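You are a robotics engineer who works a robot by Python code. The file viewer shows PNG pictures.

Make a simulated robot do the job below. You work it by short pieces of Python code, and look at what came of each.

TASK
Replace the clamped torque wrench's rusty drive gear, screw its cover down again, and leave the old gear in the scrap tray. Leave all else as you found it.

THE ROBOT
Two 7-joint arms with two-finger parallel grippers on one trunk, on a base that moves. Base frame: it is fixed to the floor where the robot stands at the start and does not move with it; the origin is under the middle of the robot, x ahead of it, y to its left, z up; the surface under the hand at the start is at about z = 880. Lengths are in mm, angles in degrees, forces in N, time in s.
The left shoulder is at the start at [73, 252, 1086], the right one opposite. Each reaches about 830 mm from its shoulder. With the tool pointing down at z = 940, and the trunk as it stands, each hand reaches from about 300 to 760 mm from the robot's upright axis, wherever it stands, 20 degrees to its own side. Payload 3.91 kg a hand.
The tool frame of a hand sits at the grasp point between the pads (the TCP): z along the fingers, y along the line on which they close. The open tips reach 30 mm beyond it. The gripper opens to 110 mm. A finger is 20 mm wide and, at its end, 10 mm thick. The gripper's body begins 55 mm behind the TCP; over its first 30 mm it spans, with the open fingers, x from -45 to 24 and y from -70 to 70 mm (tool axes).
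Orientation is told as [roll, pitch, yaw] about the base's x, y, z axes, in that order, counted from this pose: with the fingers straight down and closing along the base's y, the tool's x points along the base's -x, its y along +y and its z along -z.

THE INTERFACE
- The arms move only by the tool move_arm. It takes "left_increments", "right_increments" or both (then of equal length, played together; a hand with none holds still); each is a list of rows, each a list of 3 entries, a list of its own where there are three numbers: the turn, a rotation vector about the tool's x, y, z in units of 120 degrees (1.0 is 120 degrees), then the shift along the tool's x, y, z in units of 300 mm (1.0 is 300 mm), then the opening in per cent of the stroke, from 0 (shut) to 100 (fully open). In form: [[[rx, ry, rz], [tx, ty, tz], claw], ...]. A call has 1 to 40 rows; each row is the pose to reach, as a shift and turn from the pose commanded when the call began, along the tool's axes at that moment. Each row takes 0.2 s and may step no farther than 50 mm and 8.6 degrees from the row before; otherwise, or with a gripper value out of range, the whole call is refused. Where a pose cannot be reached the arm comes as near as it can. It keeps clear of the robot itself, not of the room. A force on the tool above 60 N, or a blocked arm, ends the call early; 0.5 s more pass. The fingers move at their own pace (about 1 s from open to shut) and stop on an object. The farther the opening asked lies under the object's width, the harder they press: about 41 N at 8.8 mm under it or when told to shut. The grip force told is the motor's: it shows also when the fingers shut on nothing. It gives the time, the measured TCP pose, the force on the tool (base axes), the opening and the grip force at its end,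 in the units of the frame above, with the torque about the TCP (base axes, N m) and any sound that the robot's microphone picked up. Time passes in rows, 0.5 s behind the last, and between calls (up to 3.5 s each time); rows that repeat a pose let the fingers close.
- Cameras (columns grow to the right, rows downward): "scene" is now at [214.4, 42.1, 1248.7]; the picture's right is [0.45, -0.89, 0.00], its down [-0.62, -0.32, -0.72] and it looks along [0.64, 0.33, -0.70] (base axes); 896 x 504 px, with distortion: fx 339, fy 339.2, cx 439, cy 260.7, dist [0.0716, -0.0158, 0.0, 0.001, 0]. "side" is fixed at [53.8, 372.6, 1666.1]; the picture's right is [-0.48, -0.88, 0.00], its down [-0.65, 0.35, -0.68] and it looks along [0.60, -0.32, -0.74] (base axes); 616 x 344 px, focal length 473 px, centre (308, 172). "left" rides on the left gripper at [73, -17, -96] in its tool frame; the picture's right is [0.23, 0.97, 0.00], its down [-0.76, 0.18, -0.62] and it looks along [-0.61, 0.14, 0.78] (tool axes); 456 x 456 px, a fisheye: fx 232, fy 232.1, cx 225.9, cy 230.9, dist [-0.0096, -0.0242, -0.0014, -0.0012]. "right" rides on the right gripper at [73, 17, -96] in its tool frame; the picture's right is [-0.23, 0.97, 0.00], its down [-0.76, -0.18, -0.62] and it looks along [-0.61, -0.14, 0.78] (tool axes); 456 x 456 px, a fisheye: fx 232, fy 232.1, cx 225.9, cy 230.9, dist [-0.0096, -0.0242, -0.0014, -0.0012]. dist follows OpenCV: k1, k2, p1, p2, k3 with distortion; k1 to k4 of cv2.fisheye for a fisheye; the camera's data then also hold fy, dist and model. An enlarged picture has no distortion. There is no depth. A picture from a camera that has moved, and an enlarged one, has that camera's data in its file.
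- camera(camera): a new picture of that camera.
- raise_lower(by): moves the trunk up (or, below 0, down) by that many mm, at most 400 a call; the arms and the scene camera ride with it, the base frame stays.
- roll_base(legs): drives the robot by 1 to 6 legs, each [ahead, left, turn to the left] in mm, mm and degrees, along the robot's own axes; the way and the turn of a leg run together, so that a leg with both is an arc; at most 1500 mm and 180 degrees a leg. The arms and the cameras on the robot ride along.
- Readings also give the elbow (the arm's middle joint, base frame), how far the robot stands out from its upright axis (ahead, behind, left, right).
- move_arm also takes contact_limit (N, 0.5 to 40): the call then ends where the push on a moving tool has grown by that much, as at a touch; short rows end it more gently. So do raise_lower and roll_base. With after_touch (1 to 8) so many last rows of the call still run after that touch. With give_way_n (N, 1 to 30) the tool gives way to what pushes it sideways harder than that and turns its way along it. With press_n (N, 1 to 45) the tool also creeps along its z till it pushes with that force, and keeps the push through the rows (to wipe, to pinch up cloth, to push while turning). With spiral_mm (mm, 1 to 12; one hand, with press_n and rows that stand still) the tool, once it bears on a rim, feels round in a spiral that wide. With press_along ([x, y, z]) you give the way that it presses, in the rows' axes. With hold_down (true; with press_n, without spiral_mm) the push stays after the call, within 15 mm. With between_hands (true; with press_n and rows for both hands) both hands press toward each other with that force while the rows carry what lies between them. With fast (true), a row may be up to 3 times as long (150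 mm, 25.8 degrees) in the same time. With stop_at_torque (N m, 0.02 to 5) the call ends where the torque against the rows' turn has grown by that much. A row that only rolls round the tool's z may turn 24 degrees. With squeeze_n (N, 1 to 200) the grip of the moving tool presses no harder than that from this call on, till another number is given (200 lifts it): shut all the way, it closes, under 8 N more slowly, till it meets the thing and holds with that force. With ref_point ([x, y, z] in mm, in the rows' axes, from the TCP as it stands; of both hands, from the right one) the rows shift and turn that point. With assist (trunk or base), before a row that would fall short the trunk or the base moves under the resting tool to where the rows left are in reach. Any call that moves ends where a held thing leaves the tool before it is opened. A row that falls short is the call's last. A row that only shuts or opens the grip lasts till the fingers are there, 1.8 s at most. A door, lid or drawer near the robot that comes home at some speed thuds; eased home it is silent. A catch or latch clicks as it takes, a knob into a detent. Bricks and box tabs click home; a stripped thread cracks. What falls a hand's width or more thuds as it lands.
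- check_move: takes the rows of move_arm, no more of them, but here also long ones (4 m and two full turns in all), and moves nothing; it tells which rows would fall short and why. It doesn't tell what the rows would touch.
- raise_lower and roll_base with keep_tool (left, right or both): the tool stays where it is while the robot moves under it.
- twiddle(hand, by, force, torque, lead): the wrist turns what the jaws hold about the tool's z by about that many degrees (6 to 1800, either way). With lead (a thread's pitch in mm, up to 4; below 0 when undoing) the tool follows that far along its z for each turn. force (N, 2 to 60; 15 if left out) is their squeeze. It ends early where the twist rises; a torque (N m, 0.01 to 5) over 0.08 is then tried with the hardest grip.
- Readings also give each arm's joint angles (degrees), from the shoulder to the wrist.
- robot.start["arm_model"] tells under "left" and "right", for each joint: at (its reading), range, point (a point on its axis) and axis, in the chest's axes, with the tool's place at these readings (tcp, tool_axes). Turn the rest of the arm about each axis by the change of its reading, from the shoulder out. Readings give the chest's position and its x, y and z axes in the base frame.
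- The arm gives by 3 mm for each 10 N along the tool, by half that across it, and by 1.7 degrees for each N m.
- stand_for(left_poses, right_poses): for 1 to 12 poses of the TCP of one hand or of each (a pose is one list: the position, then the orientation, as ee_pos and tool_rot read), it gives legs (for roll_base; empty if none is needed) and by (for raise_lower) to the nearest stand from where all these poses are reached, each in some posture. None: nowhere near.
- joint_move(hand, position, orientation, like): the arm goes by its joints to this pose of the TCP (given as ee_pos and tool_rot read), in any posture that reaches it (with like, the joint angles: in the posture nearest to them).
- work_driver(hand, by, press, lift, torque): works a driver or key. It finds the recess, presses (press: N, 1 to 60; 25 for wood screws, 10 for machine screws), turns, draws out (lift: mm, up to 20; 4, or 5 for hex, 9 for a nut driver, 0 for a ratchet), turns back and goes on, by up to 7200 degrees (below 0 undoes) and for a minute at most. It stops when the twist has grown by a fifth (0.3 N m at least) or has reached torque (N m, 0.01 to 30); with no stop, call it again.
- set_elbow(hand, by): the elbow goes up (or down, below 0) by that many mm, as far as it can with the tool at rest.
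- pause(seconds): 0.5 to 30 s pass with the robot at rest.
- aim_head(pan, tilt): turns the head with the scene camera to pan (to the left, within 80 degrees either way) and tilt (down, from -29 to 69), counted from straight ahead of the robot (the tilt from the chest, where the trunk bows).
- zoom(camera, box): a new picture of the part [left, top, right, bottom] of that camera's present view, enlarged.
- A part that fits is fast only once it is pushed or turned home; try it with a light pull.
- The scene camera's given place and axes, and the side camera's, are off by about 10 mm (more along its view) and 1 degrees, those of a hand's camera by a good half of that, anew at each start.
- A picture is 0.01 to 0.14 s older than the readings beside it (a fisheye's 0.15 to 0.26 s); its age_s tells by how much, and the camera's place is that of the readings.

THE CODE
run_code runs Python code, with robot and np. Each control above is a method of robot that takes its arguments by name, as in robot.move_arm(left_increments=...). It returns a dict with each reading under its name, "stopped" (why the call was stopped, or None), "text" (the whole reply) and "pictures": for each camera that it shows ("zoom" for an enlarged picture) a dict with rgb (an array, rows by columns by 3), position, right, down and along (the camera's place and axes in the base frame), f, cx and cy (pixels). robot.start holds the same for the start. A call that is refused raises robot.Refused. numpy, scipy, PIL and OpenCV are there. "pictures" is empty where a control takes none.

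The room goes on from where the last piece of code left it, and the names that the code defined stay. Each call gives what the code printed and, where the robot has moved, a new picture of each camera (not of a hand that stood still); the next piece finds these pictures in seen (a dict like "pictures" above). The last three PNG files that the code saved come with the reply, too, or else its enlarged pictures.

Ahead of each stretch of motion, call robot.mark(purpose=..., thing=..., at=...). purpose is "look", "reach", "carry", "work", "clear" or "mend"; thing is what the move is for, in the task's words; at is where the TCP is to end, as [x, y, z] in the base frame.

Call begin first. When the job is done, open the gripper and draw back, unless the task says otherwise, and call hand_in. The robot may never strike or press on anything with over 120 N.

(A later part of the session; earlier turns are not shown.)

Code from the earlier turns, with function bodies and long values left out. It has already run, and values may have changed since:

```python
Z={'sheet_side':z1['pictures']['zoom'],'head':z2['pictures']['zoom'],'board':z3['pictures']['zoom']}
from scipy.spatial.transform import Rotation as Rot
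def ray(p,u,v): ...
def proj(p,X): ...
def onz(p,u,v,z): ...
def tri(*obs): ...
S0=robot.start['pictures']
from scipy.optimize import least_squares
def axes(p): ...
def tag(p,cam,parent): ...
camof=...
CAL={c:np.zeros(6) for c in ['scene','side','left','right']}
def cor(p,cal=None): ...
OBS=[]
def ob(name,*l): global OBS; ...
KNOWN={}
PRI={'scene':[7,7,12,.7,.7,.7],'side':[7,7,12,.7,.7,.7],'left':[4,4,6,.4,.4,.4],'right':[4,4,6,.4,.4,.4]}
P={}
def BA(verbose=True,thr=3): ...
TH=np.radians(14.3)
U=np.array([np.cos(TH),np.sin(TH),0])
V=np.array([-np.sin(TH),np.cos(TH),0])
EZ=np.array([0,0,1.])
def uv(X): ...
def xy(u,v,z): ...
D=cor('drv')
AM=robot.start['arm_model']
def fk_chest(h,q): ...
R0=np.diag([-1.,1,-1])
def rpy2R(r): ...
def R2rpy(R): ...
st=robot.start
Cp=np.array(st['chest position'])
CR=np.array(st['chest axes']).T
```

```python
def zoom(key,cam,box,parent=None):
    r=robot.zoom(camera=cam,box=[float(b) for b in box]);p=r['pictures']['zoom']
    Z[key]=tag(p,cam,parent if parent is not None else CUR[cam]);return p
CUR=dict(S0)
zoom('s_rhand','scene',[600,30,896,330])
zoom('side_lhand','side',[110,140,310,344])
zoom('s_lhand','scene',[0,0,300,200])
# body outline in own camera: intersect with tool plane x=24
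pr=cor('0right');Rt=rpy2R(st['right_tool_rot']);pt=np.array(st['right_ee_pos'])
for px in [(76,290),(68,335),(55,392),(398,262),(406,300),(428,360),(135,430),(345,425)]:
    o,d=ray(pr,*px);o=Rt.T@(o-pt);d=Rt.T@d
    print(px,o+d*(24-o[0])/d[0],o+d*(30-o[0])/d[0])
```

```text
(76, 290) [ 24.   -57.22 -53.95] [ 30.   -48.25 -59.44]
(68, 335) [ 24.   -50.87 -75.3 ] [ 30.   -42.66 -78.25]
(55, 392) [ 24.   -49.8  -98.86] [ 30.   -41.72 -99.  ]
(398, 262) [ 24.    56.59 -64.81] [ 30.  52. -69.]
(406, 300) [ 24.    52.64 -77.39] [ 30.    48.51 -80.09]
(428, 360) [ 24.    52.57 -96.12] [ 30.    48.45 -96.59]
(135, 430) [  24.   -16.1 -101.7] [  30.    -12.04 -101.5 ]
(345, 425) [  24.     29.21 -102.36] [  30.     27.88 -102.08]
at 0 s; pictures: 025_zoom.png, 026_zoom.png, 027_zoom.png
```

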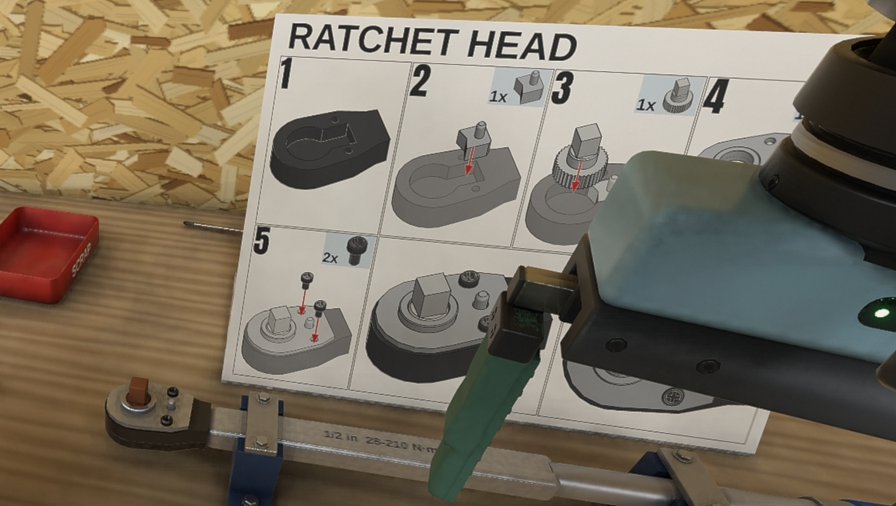

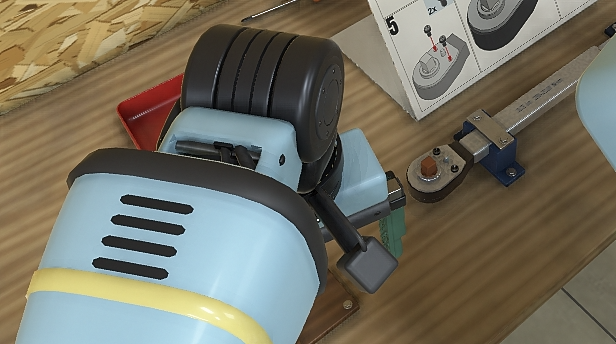

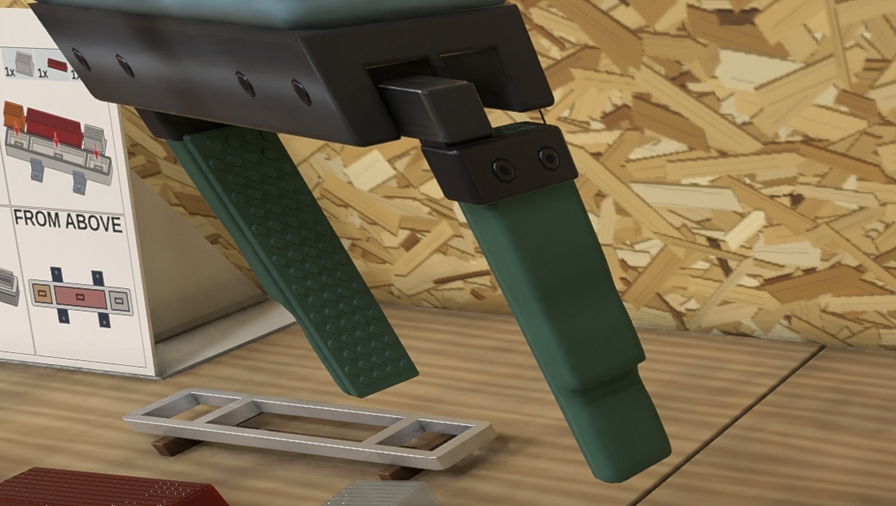

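```python
def Rz(a): return Rot.from_euler('z',a,degrees=True).as_matrix()
def chest_for(x,y,hd,dz=0):
    return np.array([x,y,0])+Rz(hd)@np.array([52.2,0.5,1097.6+dz]), Rz(hd)@CR
def ik(h,p,R,chest,q0,w=0.02):
    cp,cr=chest;rg=np.array(AM[h]['range']);q0=np.array(q0,float)
    mid=rg.mean(1);half=(rg[:,1]-rg[:,0])/2
    def res(q):
        pp,RR,_=fk_chest(h,q)
        return np.concatenate([cr@pp+cp-p,3*np.degrees(Rot.from_matrix(cr@RR@R.T).as_rotvec()),w*0.1*(q-q0),w*20*((q-mid)/half)**4])
    s=least_squares(res,np.clip(q0,rg[:,0]+.1,rg[:,1]-.1),bounds=(rg[:,0],rg[:,1]))
    pts=fk_chest(h,s.x)[2]@cr.T+cp
    return s.x,np.linalg.norm(s.fun[:6]),pts,np.minimum(s.x-rg[:,0],rg[:,1]-s.x).min()
def frame(z,y):
    z=np.array(z,float);z/=np.linalg.norm(z);y=np.array(y,float);y-=z*(y@z);y/=np.linalg.norm(y)
    return np.array([np.cross(y,z),y,z]).T
def rot(ax,a): ax=np.array(ax,float);return Rot.from_rotvec(ax/np.linalg.norm(ax)*np.radians(a)).as_matrix()
def seg_d(a,b,c,d):
    A=a+np.linspace(0,1,40)[:,None]*(b-a);Bq=c+np.linspace(0,1,40)[:,None]*(d-c)
    return np.linalg.norm(A[:,None]-Bq[None],axis=2).min()
qL=st['left_joint angles'];qR=st['right_joint angles']
G=np.array([898,168,895.])
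for stand in [(185,80,0),(185,110,0),(185,110,-10),(165,140,-15)]:
  for yaw in(-90,90):
    for lx,ly in[(25,10),(35,10)]:
        R=rot([0,1,0],-ly)@rot([1,0,0],-lx)@rpy2R([0,0,yaw])
        p=G-R[:,2]*15
        q,e,pts,mg=ik('left',p,R,chest_for(*stand),qL)
        print(stand,yaw,lx,ly,'err %.1f margin %.0f'%(e,mg),q.round(0),'elb',pts[3].round(0),'wr',pts[5].round(0),'clr %.0f %.0f'%(seg_d(pts[3],pts[5],P['shBL'],P['shTL']),seg_d(p,pts[5],P['shBL'],P['shTL'])))
```

```text
(185, 80, 0) -90 25 10 err 61.4 margin 0 [-62. 147.  90.  76.  99. -51. -52.] elb [ 549.  489. 1072.] wr [ 794.  301. 1059.] clr 144 140
(185, 80, 0) -90 35 10 err 51.6 margin 0 [-64. 147.  90.  72. 110. -48. -60.] elb [ 549.  489. 1065.] wr [ 805.  317. 1046.] clr 165 159
(185, 80, 0) 90 25 10 err 61.4 margin 0 [-62. 147.  90.  76.  99. -51. 128.] elb [ 549.  489. 1072.] wr [ 794.  301. 1059.] clr 144 140
(185, 80, 0) 90 35 10 err 51.7 margin 0 [-64. 147.  90.  72. 110. -48. 120.] elb [ 549.  489. 1065.] wr [ 805.  317. 1046.] clr 165 159
(185, 110, 0) -90 25 10 err 75.8 margin 0 [-63. 147.  90.  79.  97. -47. -47.] elb [ 549.  519. 1069.] wr [ 783.  317. 1054.] clr 156 147
(185, 110, 0) -90 35 10 err 65.2 margin 0 [-64. 147.  90.  76. 107. -44. -56.] elb [ 549.  519. 1062.] wr [ 792.  330. 1042.] clr 174 162
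(185, 110, 0) 90 25 10 err 75.8 margin 0 [-63. 147.  90.  79.  97. -47. 133.] elb [ 549.  519. 1069.] wr [ 783.  317. 1054.] clr 157 147
(185, 110, 0) 90 35 10 err 65.2 margin 0 [-64. 147.  90.  76. 107. -44. 124.] elb [ 549.  519. 1062.] wr [ 792.  330. 1042.] clr 174 162
(185, 110, -10) -90 25 10 err 6.0 margin 0 [-60. 147.  90.  66. 102. -64. -52.] elb [ 615.  449. 1082.] wr [ 859.  259. 1076.] clr 134 135
(185, 110, -10) -90 35 10 err 0.0 margin 0 [-54. 147.  74.  64. 127. -53. -65.] elb [ 613.  453. 1107.] wr [ 869.  286. 1060.] clr 162 165
(185, 110, -10) 90 25 10 err 6.0 margin 0 [-60. 147.  90.  66. 102. -64. 128.] elb [ 615.  449. 1082.] wr [ 859.  260. 1076.] clr 134 135
(185, 110, -10) 90 35 10 err 0.0 margin 0 [-53. 147.  72.  64. 129. -52. 114.] elb [ 614.  451. 1111.] wr [ 869.  286. 1060.] clr 161 165
(165, 140, -15) -90 25 10 err 0.0 margin 0 [-53. 147.  76.  62. 113. -59. -54.] elb [ 622.  441. 1110.] wr [ 866.  255. 1078.] clr 132 136
(165, 140, -15) -90 35 10 err 0.0 margin 3 [-53. 144.  72.  63. 127. -52. -64.] elb [ 618.  458. 1109.] wr [ 869.  286. 1060.] clr 162 165
(165, 140, -15) 90 25 10 err 0.0 margin 0 [-53. 147.  76.  62. 113. -59. 126.] elb [ 622.  441. 1110.] wr [ 866.  255. 1078.] clr 132 136
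(165, 140, -15) 90 35 10 err 0.0 margin 3 [-52. 144.  70.  63. 129. -51. 115.] elb [ 618.  457. 1114.] wr [ 869.  286. 1060.] clr 162 165
at 0 s; pictures: none, as the robot has not moved
```

```python
rng=np.random.default_rng(0)
def ik_all(h,p,R,chest,n=14):
    rg=np.array(AM[h]['range']);out=[]
    for i in range(n):
        q0=rg[:,0]+(rg[:,1]-rg[:,0])*rng.uniform(.15,.85,7)
        q,e,pts,mg=ik(h,p,R,chest,q0)
        if e<0.5:
            q,e,pts,mg=ik(h,p,R,chest,q)
            key=(q[1]>90,q[5]>0)
            out.append((key,mg,q,pts))
    best={}
    for k,mg,q,pts in out:
        if k not in best or mg>best[k][0]: best[k]=(mg,q,pts)
    return best
def show(b):
    for k,(mg,q,pts) in sorted(b.items()): print('   margin %.0f'%mg,q.round(0),'elb',pts[3].round(0),'clr %.0f'%seg_d(pts[3],pts[5],P['shBL'],P['shTL']))
R=rot([0,1,0],-10)@rot([1,0,0],-30)@rpy2R([0,0,-90]);p=G-R[:,2]*15
for stand in [(185,110,0),(165,140,-15)]:
    print('fetch',stand);show(ik_all('left',p,R,chest_for(*stand)))
for stand in [(80,80,0)]:
    for n,p,yaw in [('head',xy(548,16,965),14),('hole',xy(511,280,935),14),('tray',xy(790,210,945),14)]:
        print(n,stand);show(ik_all('left',p,rpy2R([0,0,yaw]),chest_for(*stand)))
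    print('right drv');show(ik_all('right',xy(548,16,1110),rpy2R([0,0,14]),chest_for(*stand)))
```

```text
fetch (185, 110, 0)
   margin 32 [110.   9. -63.  41.  87. -76. -66.] elb [ 584.  389. 1040.] clr 141
   margin 34 [120.  11. -92.  41. -66.  66. 112.] elb [ 587.  399. 1081.] clr 140
fetch (165, 140, -15)
   margin 42 [107.  33. -65.  63.  88. -73. -54.] elb [ 616.  446. 1028.] clr 149
   margin 47 [119.  36. -90.  63. -73.  62. 125.] elb [ 619.  454. 1078.] clr 148
   margin 2 [-53. 145.  73.  63. 120. -55. -59.] elb [ 620.  450. 1112.] clr 147
   margin 1 [-50. 146.  68.  63. -55.  53. 120.] elb [ 620.  447. 1122.] clr 146
head (80, 80, 0)
   margin 27 [135.  26. -95. 108. 103. -88.  96.] elb [ 453.  450. 1161.] clr 224
   margin 28 [136.  26. -96. 108. -77.  87. -85.] elb [ 452.  450. 1165.] clr 224
hole (80, 80, 0)
   margin 6 [126.  77. -87. 138.  97. -94.  75.] elb [ 251.  651. 1098.] clr 383
   margin 6 [ 126.   77.  -87.  138.  -83.   94. -105.] elb [ 251.  651. 1098.] clr 383
   margin 6 [  5. 116.  25. 138. 104. -71.  71.] elb [ 241.  627. 1216.] clr 383
tray (80, 80, 0)
   margin 24 [129.  38. -97.  66.  97. -91.  41.] elb [ 428.  514. 1124.] clr 230
   margin 25 [ 130.   38.  -99.   66.  -82.   90. -139.] elb [ 427.  513. 1129.] clr 230
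   margin 4 [-44. 143.  70.  66. 106. -85.  40.] elb [ 426.  509. 1152.] clr 230
   margin 4 [ -43.  143.   69.   66.  -74.   85. -140.] elb [ 426.  508. 1154.] clr 230
right drv
   margin 16 [148.  -0. -87.  76. 116. -99.  65.] elb [ 444. -141. 1241.] clr 295
   margin 18 [ 149.   -0.  -89.   76.  -62.   97. -115.] elb [ 442. -141. 1247.] clr 295
at 0 s; pictures: none, as the robot has not moved
```

```python
from scipy.spatial.transform import Slerp
LAST=dict(st);NP=[0]
def upd(r,pr=True):
    for k,v in r.items():
        if k!='pictures': LAST[k]=v
    for c,p in r.get('pictures',{}).items():
        if c in CAL: CUR[c]=tag(p,c,p)
    if pr: rep(r)
    return r
def rep(r):
    print('t',r.get('time_s'),'stopped:',r.get('stopped'))
    for h in('left','right'):
        if h+'_ee_pos' in r: print(' ',h,r[h+'_ee_pos'],'uv',uv(r[h+'_ee_pos']),r[h+'_tool_rot'],'F',r[h+'_force'],'T',r[h+'_ft_torque'],'w',r[h+'_grip_width'],r[h+'_grip_force'],'q',r.get(h+'_joint angles'))
    known=('time_s','left_','right_','trunk travel','robot x','stands out','chest','head pan')
    for l in r['text'].split('\n'):
        if not l.startswith(known): print('  >',l)
def pose(h): return np.array(LAST[h+'_ee_pos'],float),rpy2R(LAST[h+'_tool_rot'])
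def chest(): return np.array(LAST['chest position']),np.array(LAST['chest axes']).T
OPEN={'left':110.,'right':110.}
def dense(p0,R0_,w0,wps,blend=25):
    # polyline with rounded corners; returns dense samples
    pts=[(p0,R0_,w0)]+[(np.array(p,float),R,w) for p,R,w in wps]
    S=[]
    for (a,Ra,wa),(b,Rb,wb) in zip(pts[:-1],pts[1:]):
        rv=Rot.from_matrix(Ra.T@Rb).as_rotvec();L=max(np.linalg.norm(b-a),np.degrees(np.linalg.norm(rv))*5,1)
        n=max(int(L*2),2)
        for t in np.arange(n)/n: S.append(np.r_[a+(b-a)*t,Rot.from_matrix(R0_.T@Ra@Rot.from_rotvec(rv*t).as_matrix()).as_rotvec(),wa+(wb-wa)*t])
    S.append(np.r_[pts[-1][0],Rot.from_matrix(R0_.T@pts[-1][1]).as_rotvec(),pts[-1][2]]);S=np.array(S)
    if len(wps)>1 and blend>0:
        k=int(blend*2);O=S.copy()
        for i in range(len(S)):
            kk=min(k,i,len(S)-1-i);O[i]=S[i-kk:i+kk+1].mean(0)
        S=O
    return S
def plan(h,wps,v=32,n=None,blend=20,hold=0):
    p0,R0_=pose(h);w=OPEN[h];W=[]
    for x in wps:
        if len(x)>2 and x[2] is not None: w=x[2]
        W.append((x[0],x[1],w))
    S=dense(p0,R0_,OPEN[h],W,blend)
    ds=np.maximum(np.linalg.norm(np.diff(S[:,:3],axis=0),axis=1),np.degrees(np.linalg.norm(np.diff(S[:,3:6],axis=0),axis=1))*5)+1e-6
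    s=np.r_[0,np.cumsum(ds)]
    if n is None: n=int(min(40-hold,max(2,np.ceil(s[-1]/v)+2)))
    t=np.arange(1,n+1)/n;a=min(0.45,2.0/n)
    f=np.where(t<a,t*t/(2*a),np.where(t>1-a,1-a-(1-t)**2/(2*a),t-a/2))/(1-a)
    rows=[]
    for x in f*s[-1]:
        q=np.array([np.interp(x,s,S[:,j]) for j in range(7)])
        rows.append([(np.degrees(q[3:6])/120).tolist(),(R0_.T@(q[:3]-p0)/300).tolist(),float(np.clip(q[6]/1.1,0,100))])
    return rows+[rows[-1]]*hold
def go(h,wps,v=32,n=None,blend=20,hold=0,check=False,**kw):
    rows=plan(h,wps,v,n,blend,hold)
    if check: print(robot.check_move(**{h+'_increments':rows})['text']);return
    r=robot.move_arm(**{h+'_increments':rows},**kw);OPEN[h]=rows[-1][2]*1.1
    return upd(r)
def grip(h,w,n=1,**kw):
    r=robot.move_arm(**{h+'_increments':[[[0,0,0],[0,0,0],w/1.1]]*n},**kw);OPEN[h]=w
    return upd(r)
def leg_to(x,y,hd):
    x0,y0,h0=LAST['robot x, y, heading'];d=(Rz(-h0)@np.array([x-x0,y-y0,0]))[:2];th=np.radians(hd-h0)
    if abs(th)>1e-4:
        Vm=np.array([[np.sin(th),-(1-np.cos(th))],[1-np.cos(th),np.sin(th)]])/th;d=np.linalg.solve(Vm,d)
    return [float(d[0]),float(d[1]),float(hd-h0)]
def mark(p,t,at): robot.mark(purpose=p,thing=t,at=[float(round(a,1)) for a in at])
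standA=(160,135,-12)
RG=rot([0,1,0],-8)@rot([1,0,0],-20)@rpy2R([0,0,-90])
for p in (G-RG[:,2]*22,G-RG[:,2]*22+[-25,60,90]):
    q,e,pts,mg=ik('left',p,RG,chest_for(*standA),[107,33,-65,63,88,-73,-54]);print(q.round(0),e,mg,pts[3],pts[5],seg_d(pts[3],pts[5],P['shBL'],P['shTL']))
mark('reach','screwdriver',G-RG[:,2]*22)
r=upd(robot.roll_base(legs=[leg_to(*standA)]));print(r['text'])
```

```text
[115.  24. -75.  51.  89. -78. -54.] 0.00021014510585769619 36.92860276850077 [ 611.43  406.2  1063.76] [ 870.27  240.46 1092.25] 118.13961445671593
[124.  35. -78.  63.  96. -85. -51.] 0.00029310399895778413 30.201929072148076 [ 597.44  470.25 1111.33] [ 845.26  300.45 1182.25] 148.31005051035922
t 2.4 stopped: None
  left [577.3, 396.3, 1142.6] uv [ 657.3   241.43 1142.6 ] [0.0, 0.0, -11.9] F [-0.2, -0.2, -0.2] T [0.0, -0.01, 0.04] w 109.9 0.0 q [29.7, 126.3, 28.4, 117.0, 134.0, -93.3, 38.2]
  right [561.7, -17.0, 1075.4] uv [ 540.1  -155.21 1075.4 ] [-0.1, 0.1, -12.1] F [-1.5, -0.4, 0.2] T [-0.04, 0.01, -0.01] w 110.2 0.1 q [129.8, 21.9, -68.7, 105.1, -74.5, 111.1, -92.1]
time_s: 2.4
left_ee_pos: [577.3, 396.3, 1142.6]
left_tool_rot: [0.0, 0.0, -11.9]
left_force: [-0.2, -0.2, -0.2]
left_ft_torque: [0.0, -0.01, 0.04]
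left_grip_width: 109.9
left_grip_force: 0.0
left_joint angles: [29.7, 126.3, 28.4, 117.0, 134.0, -93.3, 38.2]
left_elbow: [366.9, 615.4, 1295.2]
right_ee_pos: [561.7, -17.0, 1075.4]
right_tool_rot: [-0.1, 0.1, -12.1]
right_force: [-1.5, -0.4, 0.2]
right_ft_torque: [-0.04, 0.01, -0.01]
right_grip_width: 110.2
right_grip_force: 0.1
right_joint angles: [129.8, 21.9, -68.7, 105.1, -74.5, 111.1, -92.1]
right_elbow: [463.8, -283.6, 1146.7]
trunk travel left (down, up): [-350.0, 164.0]
robot x, y, heading: [163.1, 138.0, -11.8]
stands out: [480.0, 306.0, 593.0, 417.0]
chest position: [212.8, 127.8, 1096.1]
chest axes: [[0.8405, -0.1786, -0.5115], [0.2078, 0.9782, -0.0002], [0.5004, -0.1061, 0.8593]]
head pan, tilt: [27.0, 44.3]
at 2 s; pictures: scene, right, left, side
```

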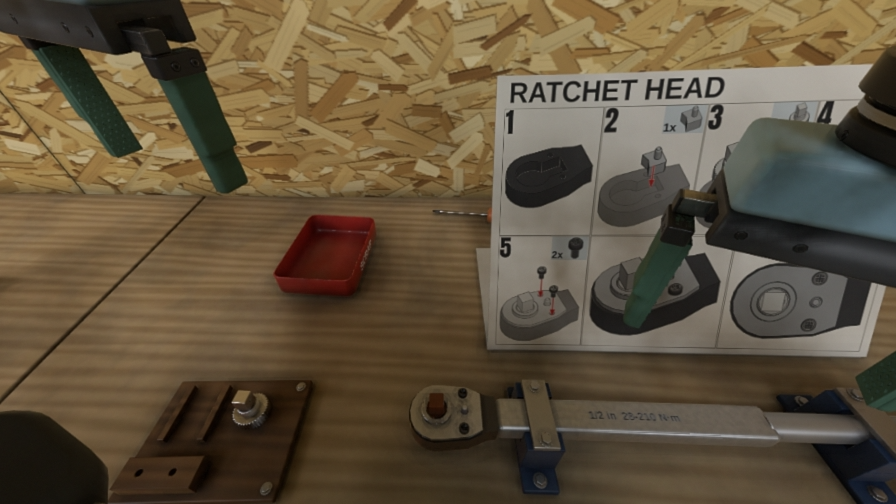

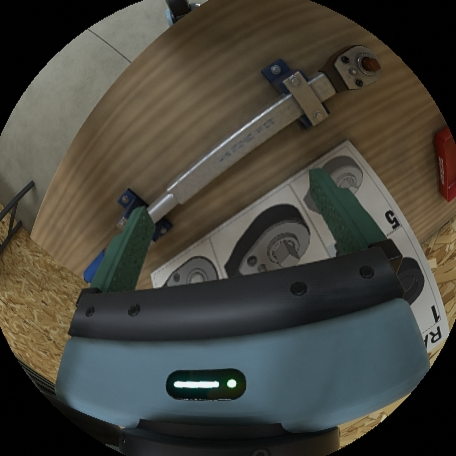

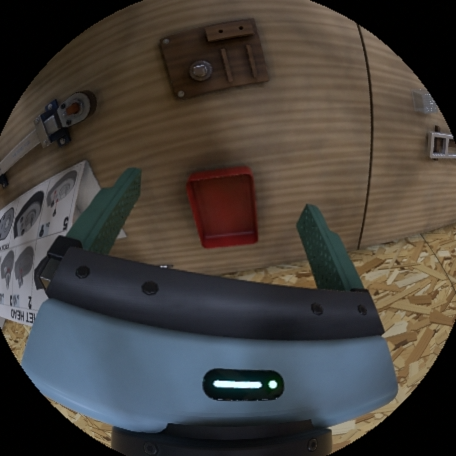

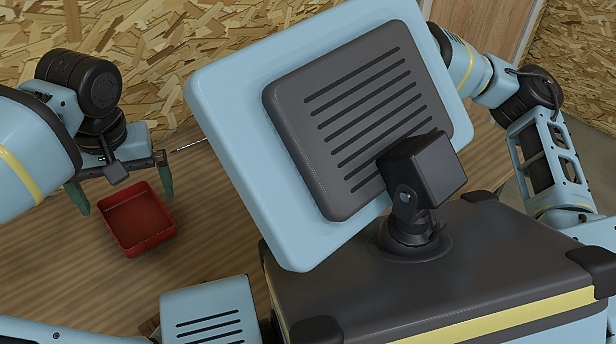

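```python
zoom('A_head','scene',[400,365,570,500]);zoom('A_board','scene',[105,370,325,504]);zoom('A_drv','scene',[400,180,550,265])
```

```text
at 2 s; pictures: 030_zoom.png, 031_zoom.png, 032_zoom.png
```

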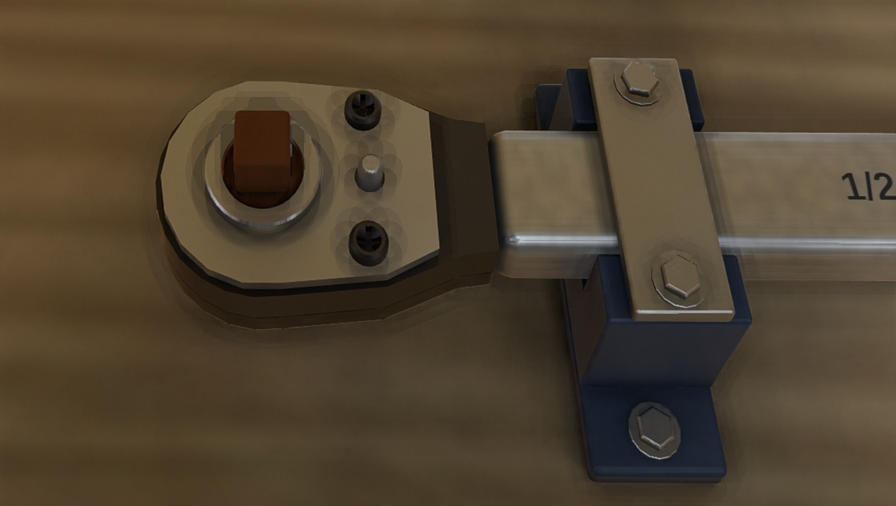

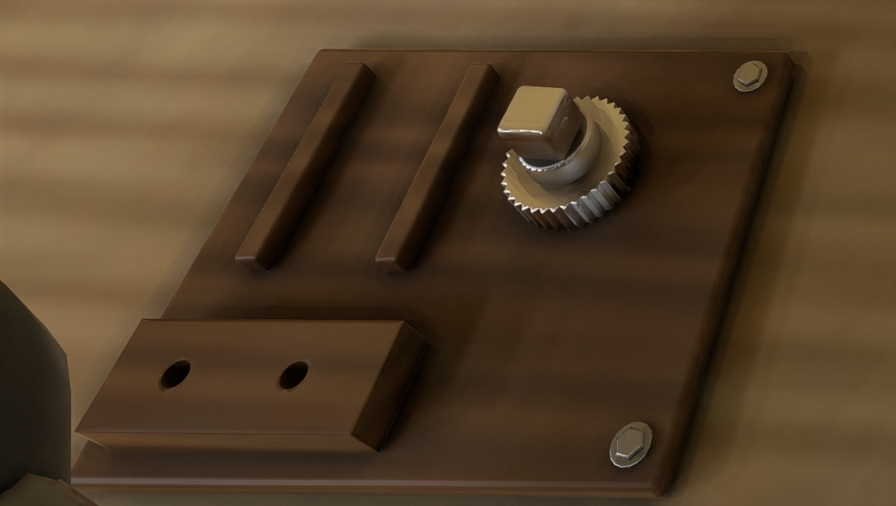

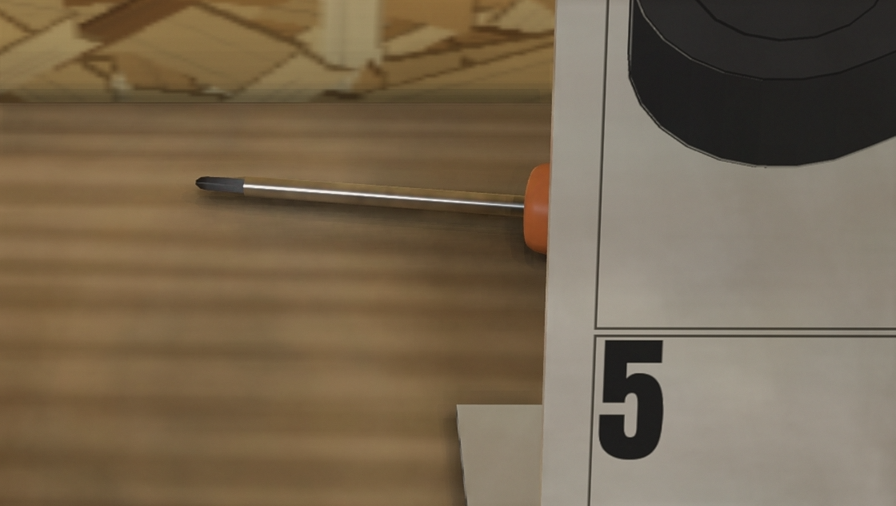

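```python
zoom('A_rhead','right',[295,30,390,130]);zoom('A_lboard','left',[160,10,275,105]);zoom('A_lhead','left',[25,80,105,160])
```

```text
at 2 s; pictures: 033_zoom.png, 034_zoom.png, 035_zoom.png
```

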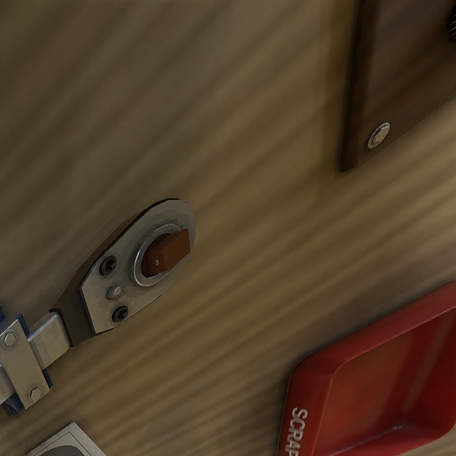

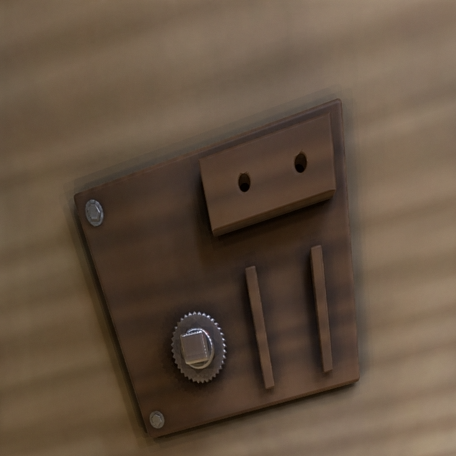

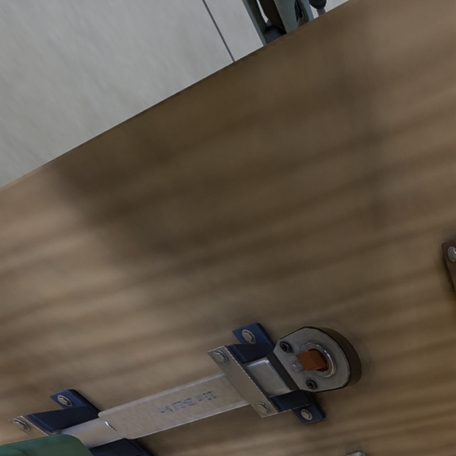

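```python
ob('sF',('A_head',363,105),('A_rhead',121,315),('A_lhead',311,385,2))
ob('sN',('A_head',370,239),('A_rhead',109,266),('A_lhead',285,347,2))
ob('pin',('A_head',370,163),('A_rhead',118,291))
ob('sq',('A_head',262,127),('A_rhead',178,247,2))
ob('c1F',('A_head',640,76),('A_rhead',35,395),('A_lhead',261,410,2))
ob('c1N',('A_head',681,273),('A_rhead',9,340),('A_lhead',218,356,2))
ob('c1foot',('A_head',656,426),('A_lhead',248,336,2))
ob('h1',('A_board',293,375),('A_lboard',244,182))
ob('h2',('A_board',176,375),('A_lboard',300,162))
ob('gtop',('A_board',532,108),('A_lboard',193,348))
ob('b1',('A_board',629,443),('A_lboard',93,213))
ob('b2',('A_board',749,74),('A_lboard',156,420),('A_rhead',380,135))
ob('tip',('A_drv',196,183))
ob('neck',('A_drv',524,209),('drv',313,180,3))
ob('flap',('A_drv',457,405),('drv',368,307,3))
BA()
for n in P: print(n,uv(P[n]))
print('wall',uv(onz(cor('A_drv'),300,102,880)))
```

```text
scene [13.17  0.1  13.4   2.24 -1.21 -0.13] [1.89 1.45 1.63 0.13 0.16 0.17]
side [-0.91 -9.8   2.86 -0.14 -0.2  -1.63] [3.48 4.36 4.05 0.26 0.2  0.16]
left [ 2.26 -1.49 -6.75 -0.21  0.35 -0.82] [1.99 2.   1.96 0.24 0.21 0.15]
right [-0.42  4.43 -2.24  0.29  0.01  0.43] [1.62 1.61 1.98 0.24 0.18 0.16]
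b1 [438.94 307.75 885.85] [1.65 1.59 1.79]
b2 [529.46 332.82 884.25] [1.69 1.6  1.86]
c1F [569.72  91.3  933.55] [1.7  1.49 1.86]
c1N [525.23  79.21 933.53] [1.64 1.48 1.76]
c1foot [509.15  75.46 886.68] [1.68 1.52 1.83]
c2F [ 634.02 -172.66  940.28] [2.83 1.97 2.76]
c2N [ 588.34 -183.25  942.1 ] [2.5  1.93 2.67]
c2foot [ 574.86 -188.54  892.27] [2.49 2.01 2.94]
flap [809.24 192.67 884.23] [5.09 1.69 4.58]
gtop [492.22 362.03 919.71] [1.65 1.6  1.85]
h1 [427.81 387.99 898.15] [1.65 1.62 1.89]
h2 [420.29 415.11 898.39] [1.66 1.64 1.94]
lf1 [ 365.54  395.55 1111.19] [1.74 1.48 1.55]
neck [891.71 189.59 893.46] [6.09 1.69 4.63]
pin [529.64 150.15 936.4 ] [1.64 1.48 1.74]
rf1 [ 438.26 -122.78 1046.2 ] [1.53 1.38 1.42]
sF [544.65 155.06 933.31] [1.65 1.49 1.73]
sN [514.32 146.72 933.21] [1.63 1.48 1.69]
seam [238.71 583.38 871.03] [2.04 8.04 6.64]
shBL [631.91 141.48 880.03] [2.64 1.62 2.67]
shBR [ 729.79 -256.59  888.51] [3.66 2.58 3.48]
shTL [ 774.17  179.02 1142.82] [3.83 1.89 2.06]
sq [523.51 174.21 950.44] [1.67 1.49 1.76]
tip [889.04 290.01 887.61] [4.06 1.99 3.32]
rms 1.103124506117209
  big ('sN', 'head_r', 152, 249, 1.5) [-1.3   2.81]
  big ('pin', 'head_r', 155, 272, 1.5) [-2.06  3.74]
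  big ('sq', 'head', 284, 132, 1.5) [-1.12 -3.7 ]
  big ('sq', 'head_r', 224, 262, 1.5) [-3.81  6.64]
  big ('c2N', 'r_clamp2', 225, 254, 1.5) [2.99 0.86]
  big ('c2foot', 'r_clamp2', 221, 138, 1.5) [3.28 0.66]
  big ('b1', 'board', 566, 402, 1.5) [-3.45  0.64]
  big ('b1', 'board_l', 70, 135, 1.5) [-3.9   0.79]
  big ('rf1', 'r_clamp2', 142, 77, 4) [-7.35 -3.47]
  big ('sF', 'A_rhead', 121, 315, 1.5) [ 0.9  -3.25]
  big ('sN', 'A_rhead', 109, 266, 1.5) [-0.35 -3.01]
  big ('sq', 'A_head', 262, 127, 1.5) [-0.37  5.31]
  big ('c1N', 'A_lhead', 218, 356, 2) [4.31 3.34]
  big ('h2', 'A_board', 176, 375, 1.5) [ 1.92 -2.56]
  big ('h2', 'A_lboard', 300, 162, 1.5) [ 2.55 -2.81]
  big ('b2', 'A_board', 749, 74, 1.5) [ 3.12 -1.14]
  big ('b2', 'A_lboard', 156, 420, 1.5) [4.08 0.58]
  big ('b2', 'A_rhead', 380, 135, 1.5) [ 1.13 -4.54]
b1 [501.35 189.8  885.85]
b2 [595.27 191.73 884.25]
c1F [574.62 -52.24 933.55]
c1N [528.52 -52.98 933.53]
c1foot [512.02 -52.64 886.68]
c2F [ 571.73 -323.91  940.28]
c2N [ 524.85 -322.89  942.1 ]
c2foot [ 510.48 -324.69  892.27]
gtop [566.39 229.24 919.71]
h1 [510.39 270.3  898.15]
h2 [509.8  298.43 898.39]
lf1 [ 451.92  293.01 1111.19]
pin [550.31  14.67 936.4 ]
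rf1 [ 394.36 -227.23 1046.2 ]
sF [566.07  15.73 933.31]
sN [534.62  15.13 933.21]
seam [375.4  506.35 871.03]
shBL [647.28 -18.98 880.03]
shBR [ 643.8  -428.9   888.51]
shTL [ 794.4   -17.74 1142.82]
sq [550.32  39.51 950.44]
tip [933.12  61.43 887.61]
flap [831.75 -13.18 884.23]
neck [910.91 -36.53 893.46]
wall [992.03  30.31 880.  ]
at 2 s; pictures: none, as the robot has not moved
```

```python
for k,p in Z.items(): p['stand']='A' if k.startswith('A_') else '0'
STAND={'0':np.zeros(6),'A':np.zeros(6)};REF=['0'];CURSTAND=['A']
SPRI=np.array([10,10,1,.1,.1,1.])
C0=np.array([300,100,900.])
SHOT={}
def shotkey(p): return (p['cam'],)+tuple(np.round(p['position'],1))
def cor(p,cal=None,stand=None,shot=None):
    if isinstance(p,str): p=Z[p]
    c=(cal or CAL)[p['cam']].copy();PR=p['PR']
    c=c+(shot if shot is not None else SHOT).get(shotkey(p),0)
    dR=Rot.from_rotvec(PR@np.radians(c[3:])).as_matrix()
    pos=np.array(p['position'])+PR@c[:3]
    if p['cam']!='side':
        s=(stand or STAND)[p.get('stand',CURSTAND[0])];sR=Rot.from_rotvec(np.radians(s[3:])).as_matrix()
        pos=sR@(pos-C0)+C0+s[:3];dR=sR@dR
    q=dict(p);q['position']=pos
    for k in('right','down','along'): q[k]=dR@np.array(p[k])
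    return q
def zoom(key,cam,box,parent=None):
    r=robot.zoom(camera=cam,box=[float(b) for b in box]);p=r['pictures']['zoom']
    Z[key]=tag(p,cam,parent if parent is not None else CUR[cam]);p['stand']=CURSTAND[0];return p
SHPRI=np.array([.3,.3,.3,.08,.08,.08])
def BA(verbose=True,thr=3,only=None):
    names=sorted({o[0] for o in OBS});cams=list(CAL);sts=[s for s in STAND if s!=REF[0]]
    keys=sorted({o[1] for o in OBS});shs=sorted({shotkey(Z[k]) for k in keys if Z[k]['cam']!='side'})
    x0=[CAL[c] for c in cams]+[STAND[s] for s in sts]+[SHOT.get(s,np.zeros(6)) for s in shs]
    nc=6*len(x0)
    for n in names:
        if n in P: x0.append(P[n])
        elif n in KNOWN: x0.append(np.array(KNOWN[n][0],float))
        else: x0.append(tri(*[(cor(o[1]),o[2],o[3]) for o in OBS if o[0]==n])[0])
    x0=np.concatenate(x0)
    def unpack(x):
        b=x[:nc].reshape(-1,6)
        cal=dict(zip(cams,b));stand=dict(zip(sts,b[len(cams):]));stand[REF[0]]=np.zeros(6);shot=dict(zip(shs,b[len(cams)+len(sts):]))
        return cal,stand,shot,dict(zip(names,x[nc:].reshape(-1,3)))
    def res(x):
        cal,stand,shot,pts=unpack(x)
        C={k:cor(k,cal,stand,shot) for k in keys}
        r=[(proj(C[k],pts[n])-[u,v])/s for n,k,u,v,s in OBS]
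        r+=[cal[c]/PRI[c] for c in cams]+[stand[s]/SPRI for s in sts]+[shot[s]/SHPRI for s in shs]
        r+=[(pts[n]-KNOWN[n][0])/KNOWN[n][1] for n in KNOWN if n in pts]
        return np.concatenate(r)
    s=least_squares(res,x0,loss='soft_l1',f_scale=2,x_scale='jac',max_nfev=25)
    cal,stand,shot,pts=unpack(s.x);CAL.update(cal);STAND.update(stand);SHOT.update(shot);P.update(pts)
    cov=np.sqrt(np.diag(np.linalg.pinv(s.jac.T@s.jac)));cc,cs,_,cp=unpack(cov)
    if verbose:
        for c in cams: print(c,CAL[c],cc[c])
        for c in sts: print('stand',c,STAND[c],cs[c])
        print('shots rms',np.sqrt((np.array([shot[k] for k in shs])**2).mean(0)))
        for n in names:
            if only is None or n in only: print(n,P[n],'uv',uv(P[n]),cp[n])
    r=res(s.x)[:2*len(OBS)].reshape(-1,2)
    print('rms',np.sqrt((r**2).mean()))
    for o,e in zip(OBS,r):
        if np.linalg.norm(e)>thr/1.5: print('  big',o,e*o[4])
import time;t0=time.time();BA();print(time.time()-t0)
```

```text
scene [ 5.92 -2.65 13.42  2.05 -0.07  0.35] [2.19 1.63 1.53 0.26 0.27 0.21]
side [-4.54 -4.13 -1.16  0.24  0.14 -1.09] [4.36 4.13 5.92 0.27 0.26 0.25]
left [ 0.57  1.45 -4.44 -0.13  0.16 -0.36] [2.64 2.05 1.99 0.26 0.24 0.22]
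right [-0.3   2.04 -4.32  0.05 -0.19  0.96] [1.84 1.53 2.26 0.28 0.25 0.23]
stand A [-0.79 -1.34 -0.2  -0.02 -0.03  0.12] [1.57 1.2  0.76 0.09 0.09 0.16]
shots rms [0.19 0.07 0.06 0.04 0.13 0.05]
b1 [440.73 307.47 888.19] uv [503.02 189.08 888.19] [2.36 2.61 3.37]
b2 [530.23 330.54 887.83] uv [595.44 189.33 887.83] [2.98 2.79 3.52]
c1F [567.97  90.62 935.32] uv [572.76 -52.48 935.32] [3.11 1.49 3.19]
c1N [523.05  79.3  935.59] uv [526.43 -52.35 935.59] [2.77 1.44 3.12]
c1foot [507.18  75.42 888.52] uv [510.09 -52.19 888.52] [2.71 1.47 3.51]
c2F [ 634.31 -177.43  938.07] uv [ 570.83 -328.61  938.07] [4.75 3.07 4.13]
c2N [ 588.   -187.23  940.11] uv [ 523.53 -326.66  940.11] [4.17 3.06 4.03]
c2foot [ 574.18 -192.57  889.64] uv [ 508.82 -328.42  889.64] [4.   3.11 4.55]
flap [817.7  187.4  879.28] uv [838.65 -20.38 879.28] [7.26 2.33 5.91]
gtop [494.3  360.47 921.91] uv [568.02 227.21 921.91] [2.7  2.95 3.16]
h1 [430.76 386.75 900.75] uv [512.94 268.37 900.75] [2.39 3.17 3.29]
h2 [423.72 413.65 900.86] uv [512.76 296.17 900.86] [2.4  3.38 3.3 ]
lf1 [ 367.32  395.31 1111.99] uv [ 453.58  292.33 1111.99] [1.4  1.48 1.41]
neck [902.69 182.79 888.31] uv [919.87 -45.84 888.31] [8.56 2.49 6.02]
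pin [528.63 150.05 938.05] uv [549.31  14.83 938.05] [2.77 1.66 3.04]
rf1 [ 436.74 -122.92 1045.4 ] uv [ 392.85 -226.99 1045.4 ] [1.37 1.4  1.4 ]
sF [543.98 154.76 934.68] uv [565.35  15.6  934.68] [2.88 1.69 3.08]
sN [513.49 146.9  934.53] uv [533.87  15.52 934.53] [2.67 1.64 3.06]
seam [245.81 579.98 876.02] uv [381.45 501.3  876.02] [2.65 9.12 7.14]
shBL [632.17 139.9  880.33] uv [647.14 -20.58 880.33] [4.19 1.8  4.15]
shBR [ 732.25 -266.18  884.01] uv [ 643.82 -438.8   884.01] [6.16 4.42 5.19]
shTL [ 775.73  176.23 1143.12] uv [ 795.22  -20.84 1143.12] [5.86 2.27 2.57]
sq [522.6  174.24 951.98] uv [549.44  39.76 951.98] [2.74 1.77 2.94]
tip [899.01 285.04 883.28] uv [941.56  54.15 883.28] [7.11 3.1  4.96]
rms 0.5318327484754848
  big ('sq', 'head_r', 224, 262, 1.5) [-1.06  3.94]
  big ('sq', 'A_head', 262, 127, 1.5) [-0.2   6.77]
4.30436110496521
at 2 s; pictures: none, as the robot has not moved
```

```python
ob('sq',('A_head',262,137,3));SHPRI=np.array([.3,.3,.3,.12,.12,.12]);BA(False)
G=np.array([898,168,894.])
pre=G-RG[:,2]*22+[-25,55,85]
go('left',[(np.array([760,350,1090.]),Slerp([0,1],Rot.from_matrix([pose('left')[1],RG]))(0.65).as_matrix(),70),(pre,RG,50),(G-RG[:,2]*22,RG,46)],check=True)
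q0=np.array(LAST['left_joint angles']);q1,e,pts,mg=ik('left',pre,RG,chest(),[124,35,-78,63,96,-85,-51]);print(q1,e)
cp,cr=chest()
for t in np.linspace(0,1,11):
    p,R,pts=fk_chest('left',q0+(q1-q0)*t);pts=pts@cr.T+cp;p=cr@p+cp
    print(p.round(0),uv(p).round(0),R2rpy(cr@R).round(0),'elb',pts[3].round(0),'clr %.0f %.0f'%(seg_d(pts[3],pts[5],P['shBL'],P['shTL']),seg_d(p,pts[5],P['shBL'],P['shTL'])))
```

```text
rms 0.3465402526321204
left hand would fall short: row 17, 18, 19, 20 (row 17: joint 2 at its end (1 is at the shoulder); short by 25.0 mm and 0.0 degrees; another posture of the arm reaches the last pose; with assist the robot looks for a place from which the rows are in reach)
[125.11  34.53 -80.7   63.71  97.9  -83.05 -49.71] 0.00023778080141046112
[ 578.  398. 1142.] [ 658.  243. 1142.] [ -0.  -0. -12.] elb [ 366.  619. 1294.] clr 353 289
[ 606.  451. 1143.] [ 698.  288. 1143.] [ -9.  -6. -10.] elb [ 347.  655. 1248.] clr 405 320
[ 632.  496. 1126.] [ 734.  325. 1126.] [-17. -12. -10.] elb [ 343.  680. 1196.] clr 448 348
[ 660.  523. 1094.] [ 769.  343. 1094.] [-24. -17. -11.] elb [ 354.  692. 1143.] clr 472 364
[ 694.  525. 1055.] [ 802.  338. 1055.] [-29. -21. -15.] elb [ 380.  690. 1095.] clr 473 362
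[ 731.  504. 1017.] [ 833.  307. 1017.] [-31. -25. -21.] elb [ 417.  675. 1058.] clr 451 341
[768. 460. 988.] [858. 256. 988.] [-30. -29. -31.] elb [ 460.  649. 1037.] clr 408 306
[802. 403. 971.] [876. 192. 971.] [-24. -32. -43.] elb [ 506.  613. 1032.] clr 348 263
[829. 340. 967.] [888. 125. 967.] [-15. -33. -60.] elb [ 547.  570. 1045.] clr 279 221
[851. 281. 976.] [894.  62. 976.] [ -3. -29. -77.] elb [ 580.  522. 1073.] clr 206 183
[870. 231. 999.] [900.   8. 999.] [  9. -20. -93.] elb [ 600.  471. 1113.] clr 142 127
at 2 s; pictures: scene, side
```

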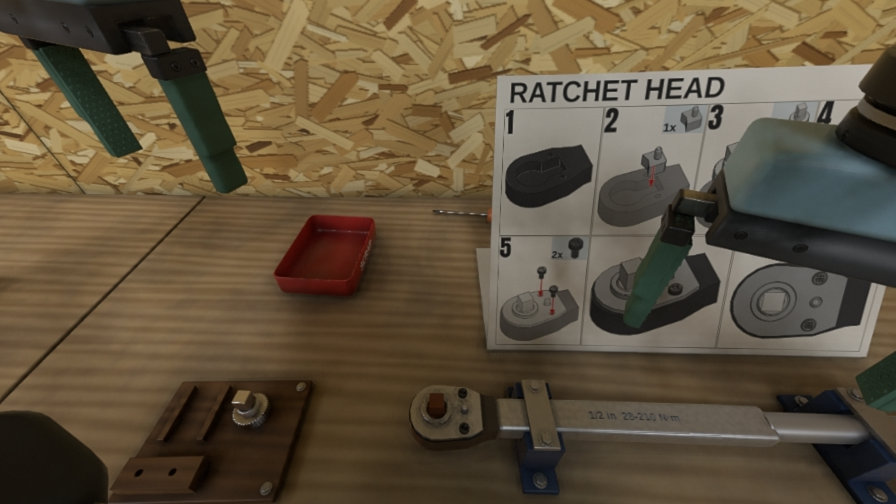

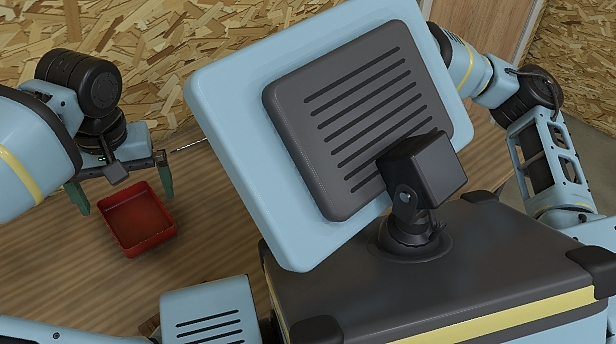

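```python
def hand_pts(w):
    a=w/2
    pts=[[x,s*(a+10),30] for x in(-10,10) for s in(-1,1)]+[[x,s*max(a+16,56),z] for x in(-24,24) for s in(-1,1) for z in(-50,-100)]+[[73+x,-17+y,-96+z] for x in(-20,25) for y in(-22,22) for z in (-30,15)]
    return np.array(pts,float)
for pre in (np.array([840,265,1050.]),np.array([850,250,1035.])):
    q1,e,pts,mg=ik('left',pre,RG,chest(),[124,35,-78,63,96,-85,-51]);print(q1,e)
    for t in np.linspace(0,1,9):
        p,R,pts=fk_chest('left',q0+(q1-q0)*t);pts=pts@cr.T+cp;p=cr@p+cp;hp=hand_pts(110)@(cr@R).T+p
        print(p.round(0),'minz %.0f maxu %.0f'%(hp[:,2].min(),(hp@U).max()),'clr %.0f %.0f'%(seg_d(pts[3],pts[5],P['shBL'],P['shTL']),seg_d(p,pts[5],P['shBL'],P['shTL'])))
```

```text
[130.65  41.58 -81.21  72.09 101.58 -87.36 -46.82] 0.0003227484122939065
[ 578.  398. 1142.] minz 1112 maxu 711 clr 353 289
[ 605.  461. 1142.] minz 1101 maxu 751 clr 416 329
[ 632.  506. 1119.] minz 1069 maxu 791 clr 460 357
[ 666.  522. 1081.] minz 1026 maxu 833 clr 473 362
[ 707.  503. 1044.] minz 988 maxu 877 clr 451 338
[ 750.  454. 1019.] minz 966 maxu 917 clr 399 293
[ 788.  389. 1011.] minz 965 maxu 944 clr 326 236
[ 817.  321. 1022.] minz 986 maxu 950 clr 246 181
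[ 840.  265. 1050.] minz 1010 maxu 952 clr 179 128
[128.95  38.93 -81.14  69.46 100.36 -85.9  -47.32] 0.00029012647934431314
[ 578.  398. 1142.] minz 1112 maxu 711 clr 353 289
[ 607.  462. 1142.] minz 1099 maxu 753 clr 416 328
[ 637.  508. 1116.] minz 1065 maxu 795 clr 461 357
[ 673.  523. 1076.] minz 1020 maxu 839 clr 473 362
[ 716.  501. 1035.] minz 979 maxu 884 clr 450 338
[ 760.  450. 1007.] minz 954 maxu 925 clr 395 291
[798. 381. 998.] minz 951 maxu 952 clr 319 234
[ 827.  309. 1007.] minz 971 maxu 957 clr 234 181
[ 850.  250. 1035.] minz 995 maxu 958 clr 162 124
at 2 s; pictures: none, as the robot has not moved
```

```python
pre=np.array([840,265,1050.])
mark('reach','screwdriver',G-RG[:,2]*22)
r=upd(robot.joint_move(hand='left',position=pre.tolist(),orientation=R2rpy(RG).tolist(),like=[130.6,41.6,-81.2,72.1,101.6,-87.4,-46.8]))
def snap(cam):
    r=robot.camera(camera=cam);p=r['pictures'][cam];CUR[cam]=tag(p,cam,p);p['stand']=CURSTAND[0];return p
def zat(key,cam,X,half,new=True):
    p=snap(cam) if new else CUR[cam]
    c=proj(cor(p),X);h,w=p['rgb'].shape[:2];hx=half*w/h
    x0=np.clip(c[0]-hx,0,w-2*hx);y0=np.clip(c[1]-half,0,h-2*half)
    return zoom(key,cam,[x0,y0,x0+2*hx,y0+2*half])
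zat('B_drv','left',[899,180,892],62);
```

```text
t 6.8 stopped: None
  left [840.5, 265.6, 1050.0] uv [ 880.06   49.77 1050.  ] [8.3, -20.0, -92.9] F [0.7, 0.0, -0.4] T [0.03, 0.03, 0.02] w 109.9 0.1 q [128.5, 41.5, -78.3, 72.0, 100.0, -88.5, -46.9]
  right [561.2, -16.9, 1075.1] uv [ 539.64 -154.99 1075.1 ] [-0.1, 0.1, -12.1] F [-0.4, 0.4, -0.1] T [0.0, 0.0, 0.02] w 110.2 0.1 q [129.3, 21.9, -68.9, 105.3, -74.8, 110.9, -92.2]
at 7 s; pictures: scene, left, side, 040_zoom.png
```

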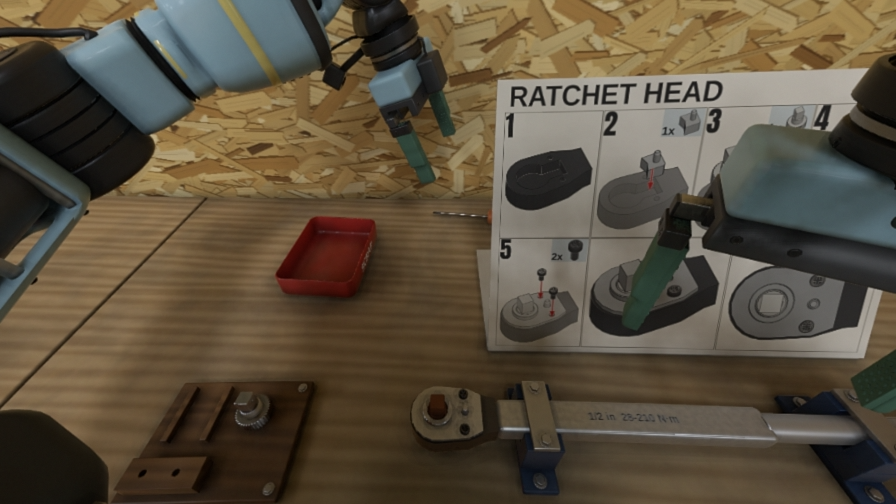

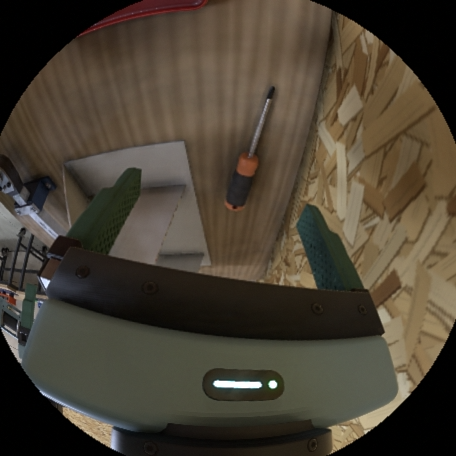

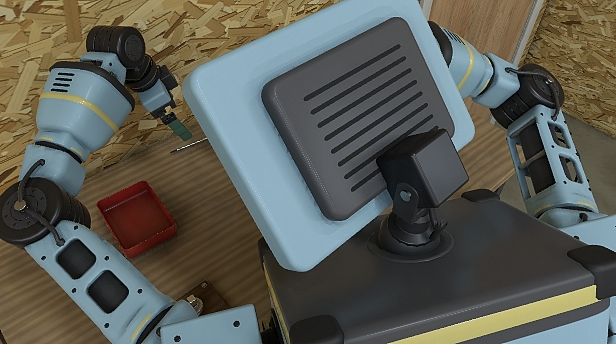

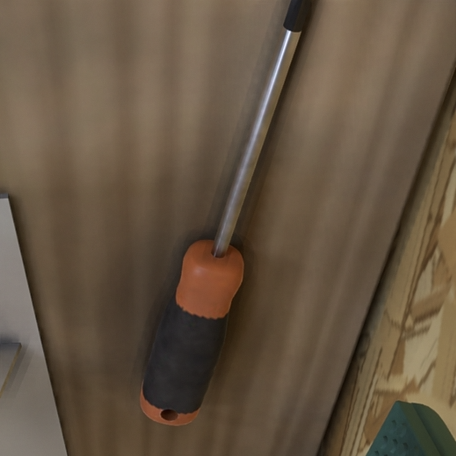

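```python
zat('B_tip','left',[899,240,886],42,False)
zat('B_hand','left',[899,135,896],40,False)
zat('B_flap','left',P['flap'],40,False)
print(proj(cor('B_flap'),P['flap']),proj(cor('B_tip'),P['tip']))
```

```text
[248.34 256.67] [277.11  75.84]
at 7 s; pictures: 042_zoom.png, 043_zoom.png, 044_zoom.png
```

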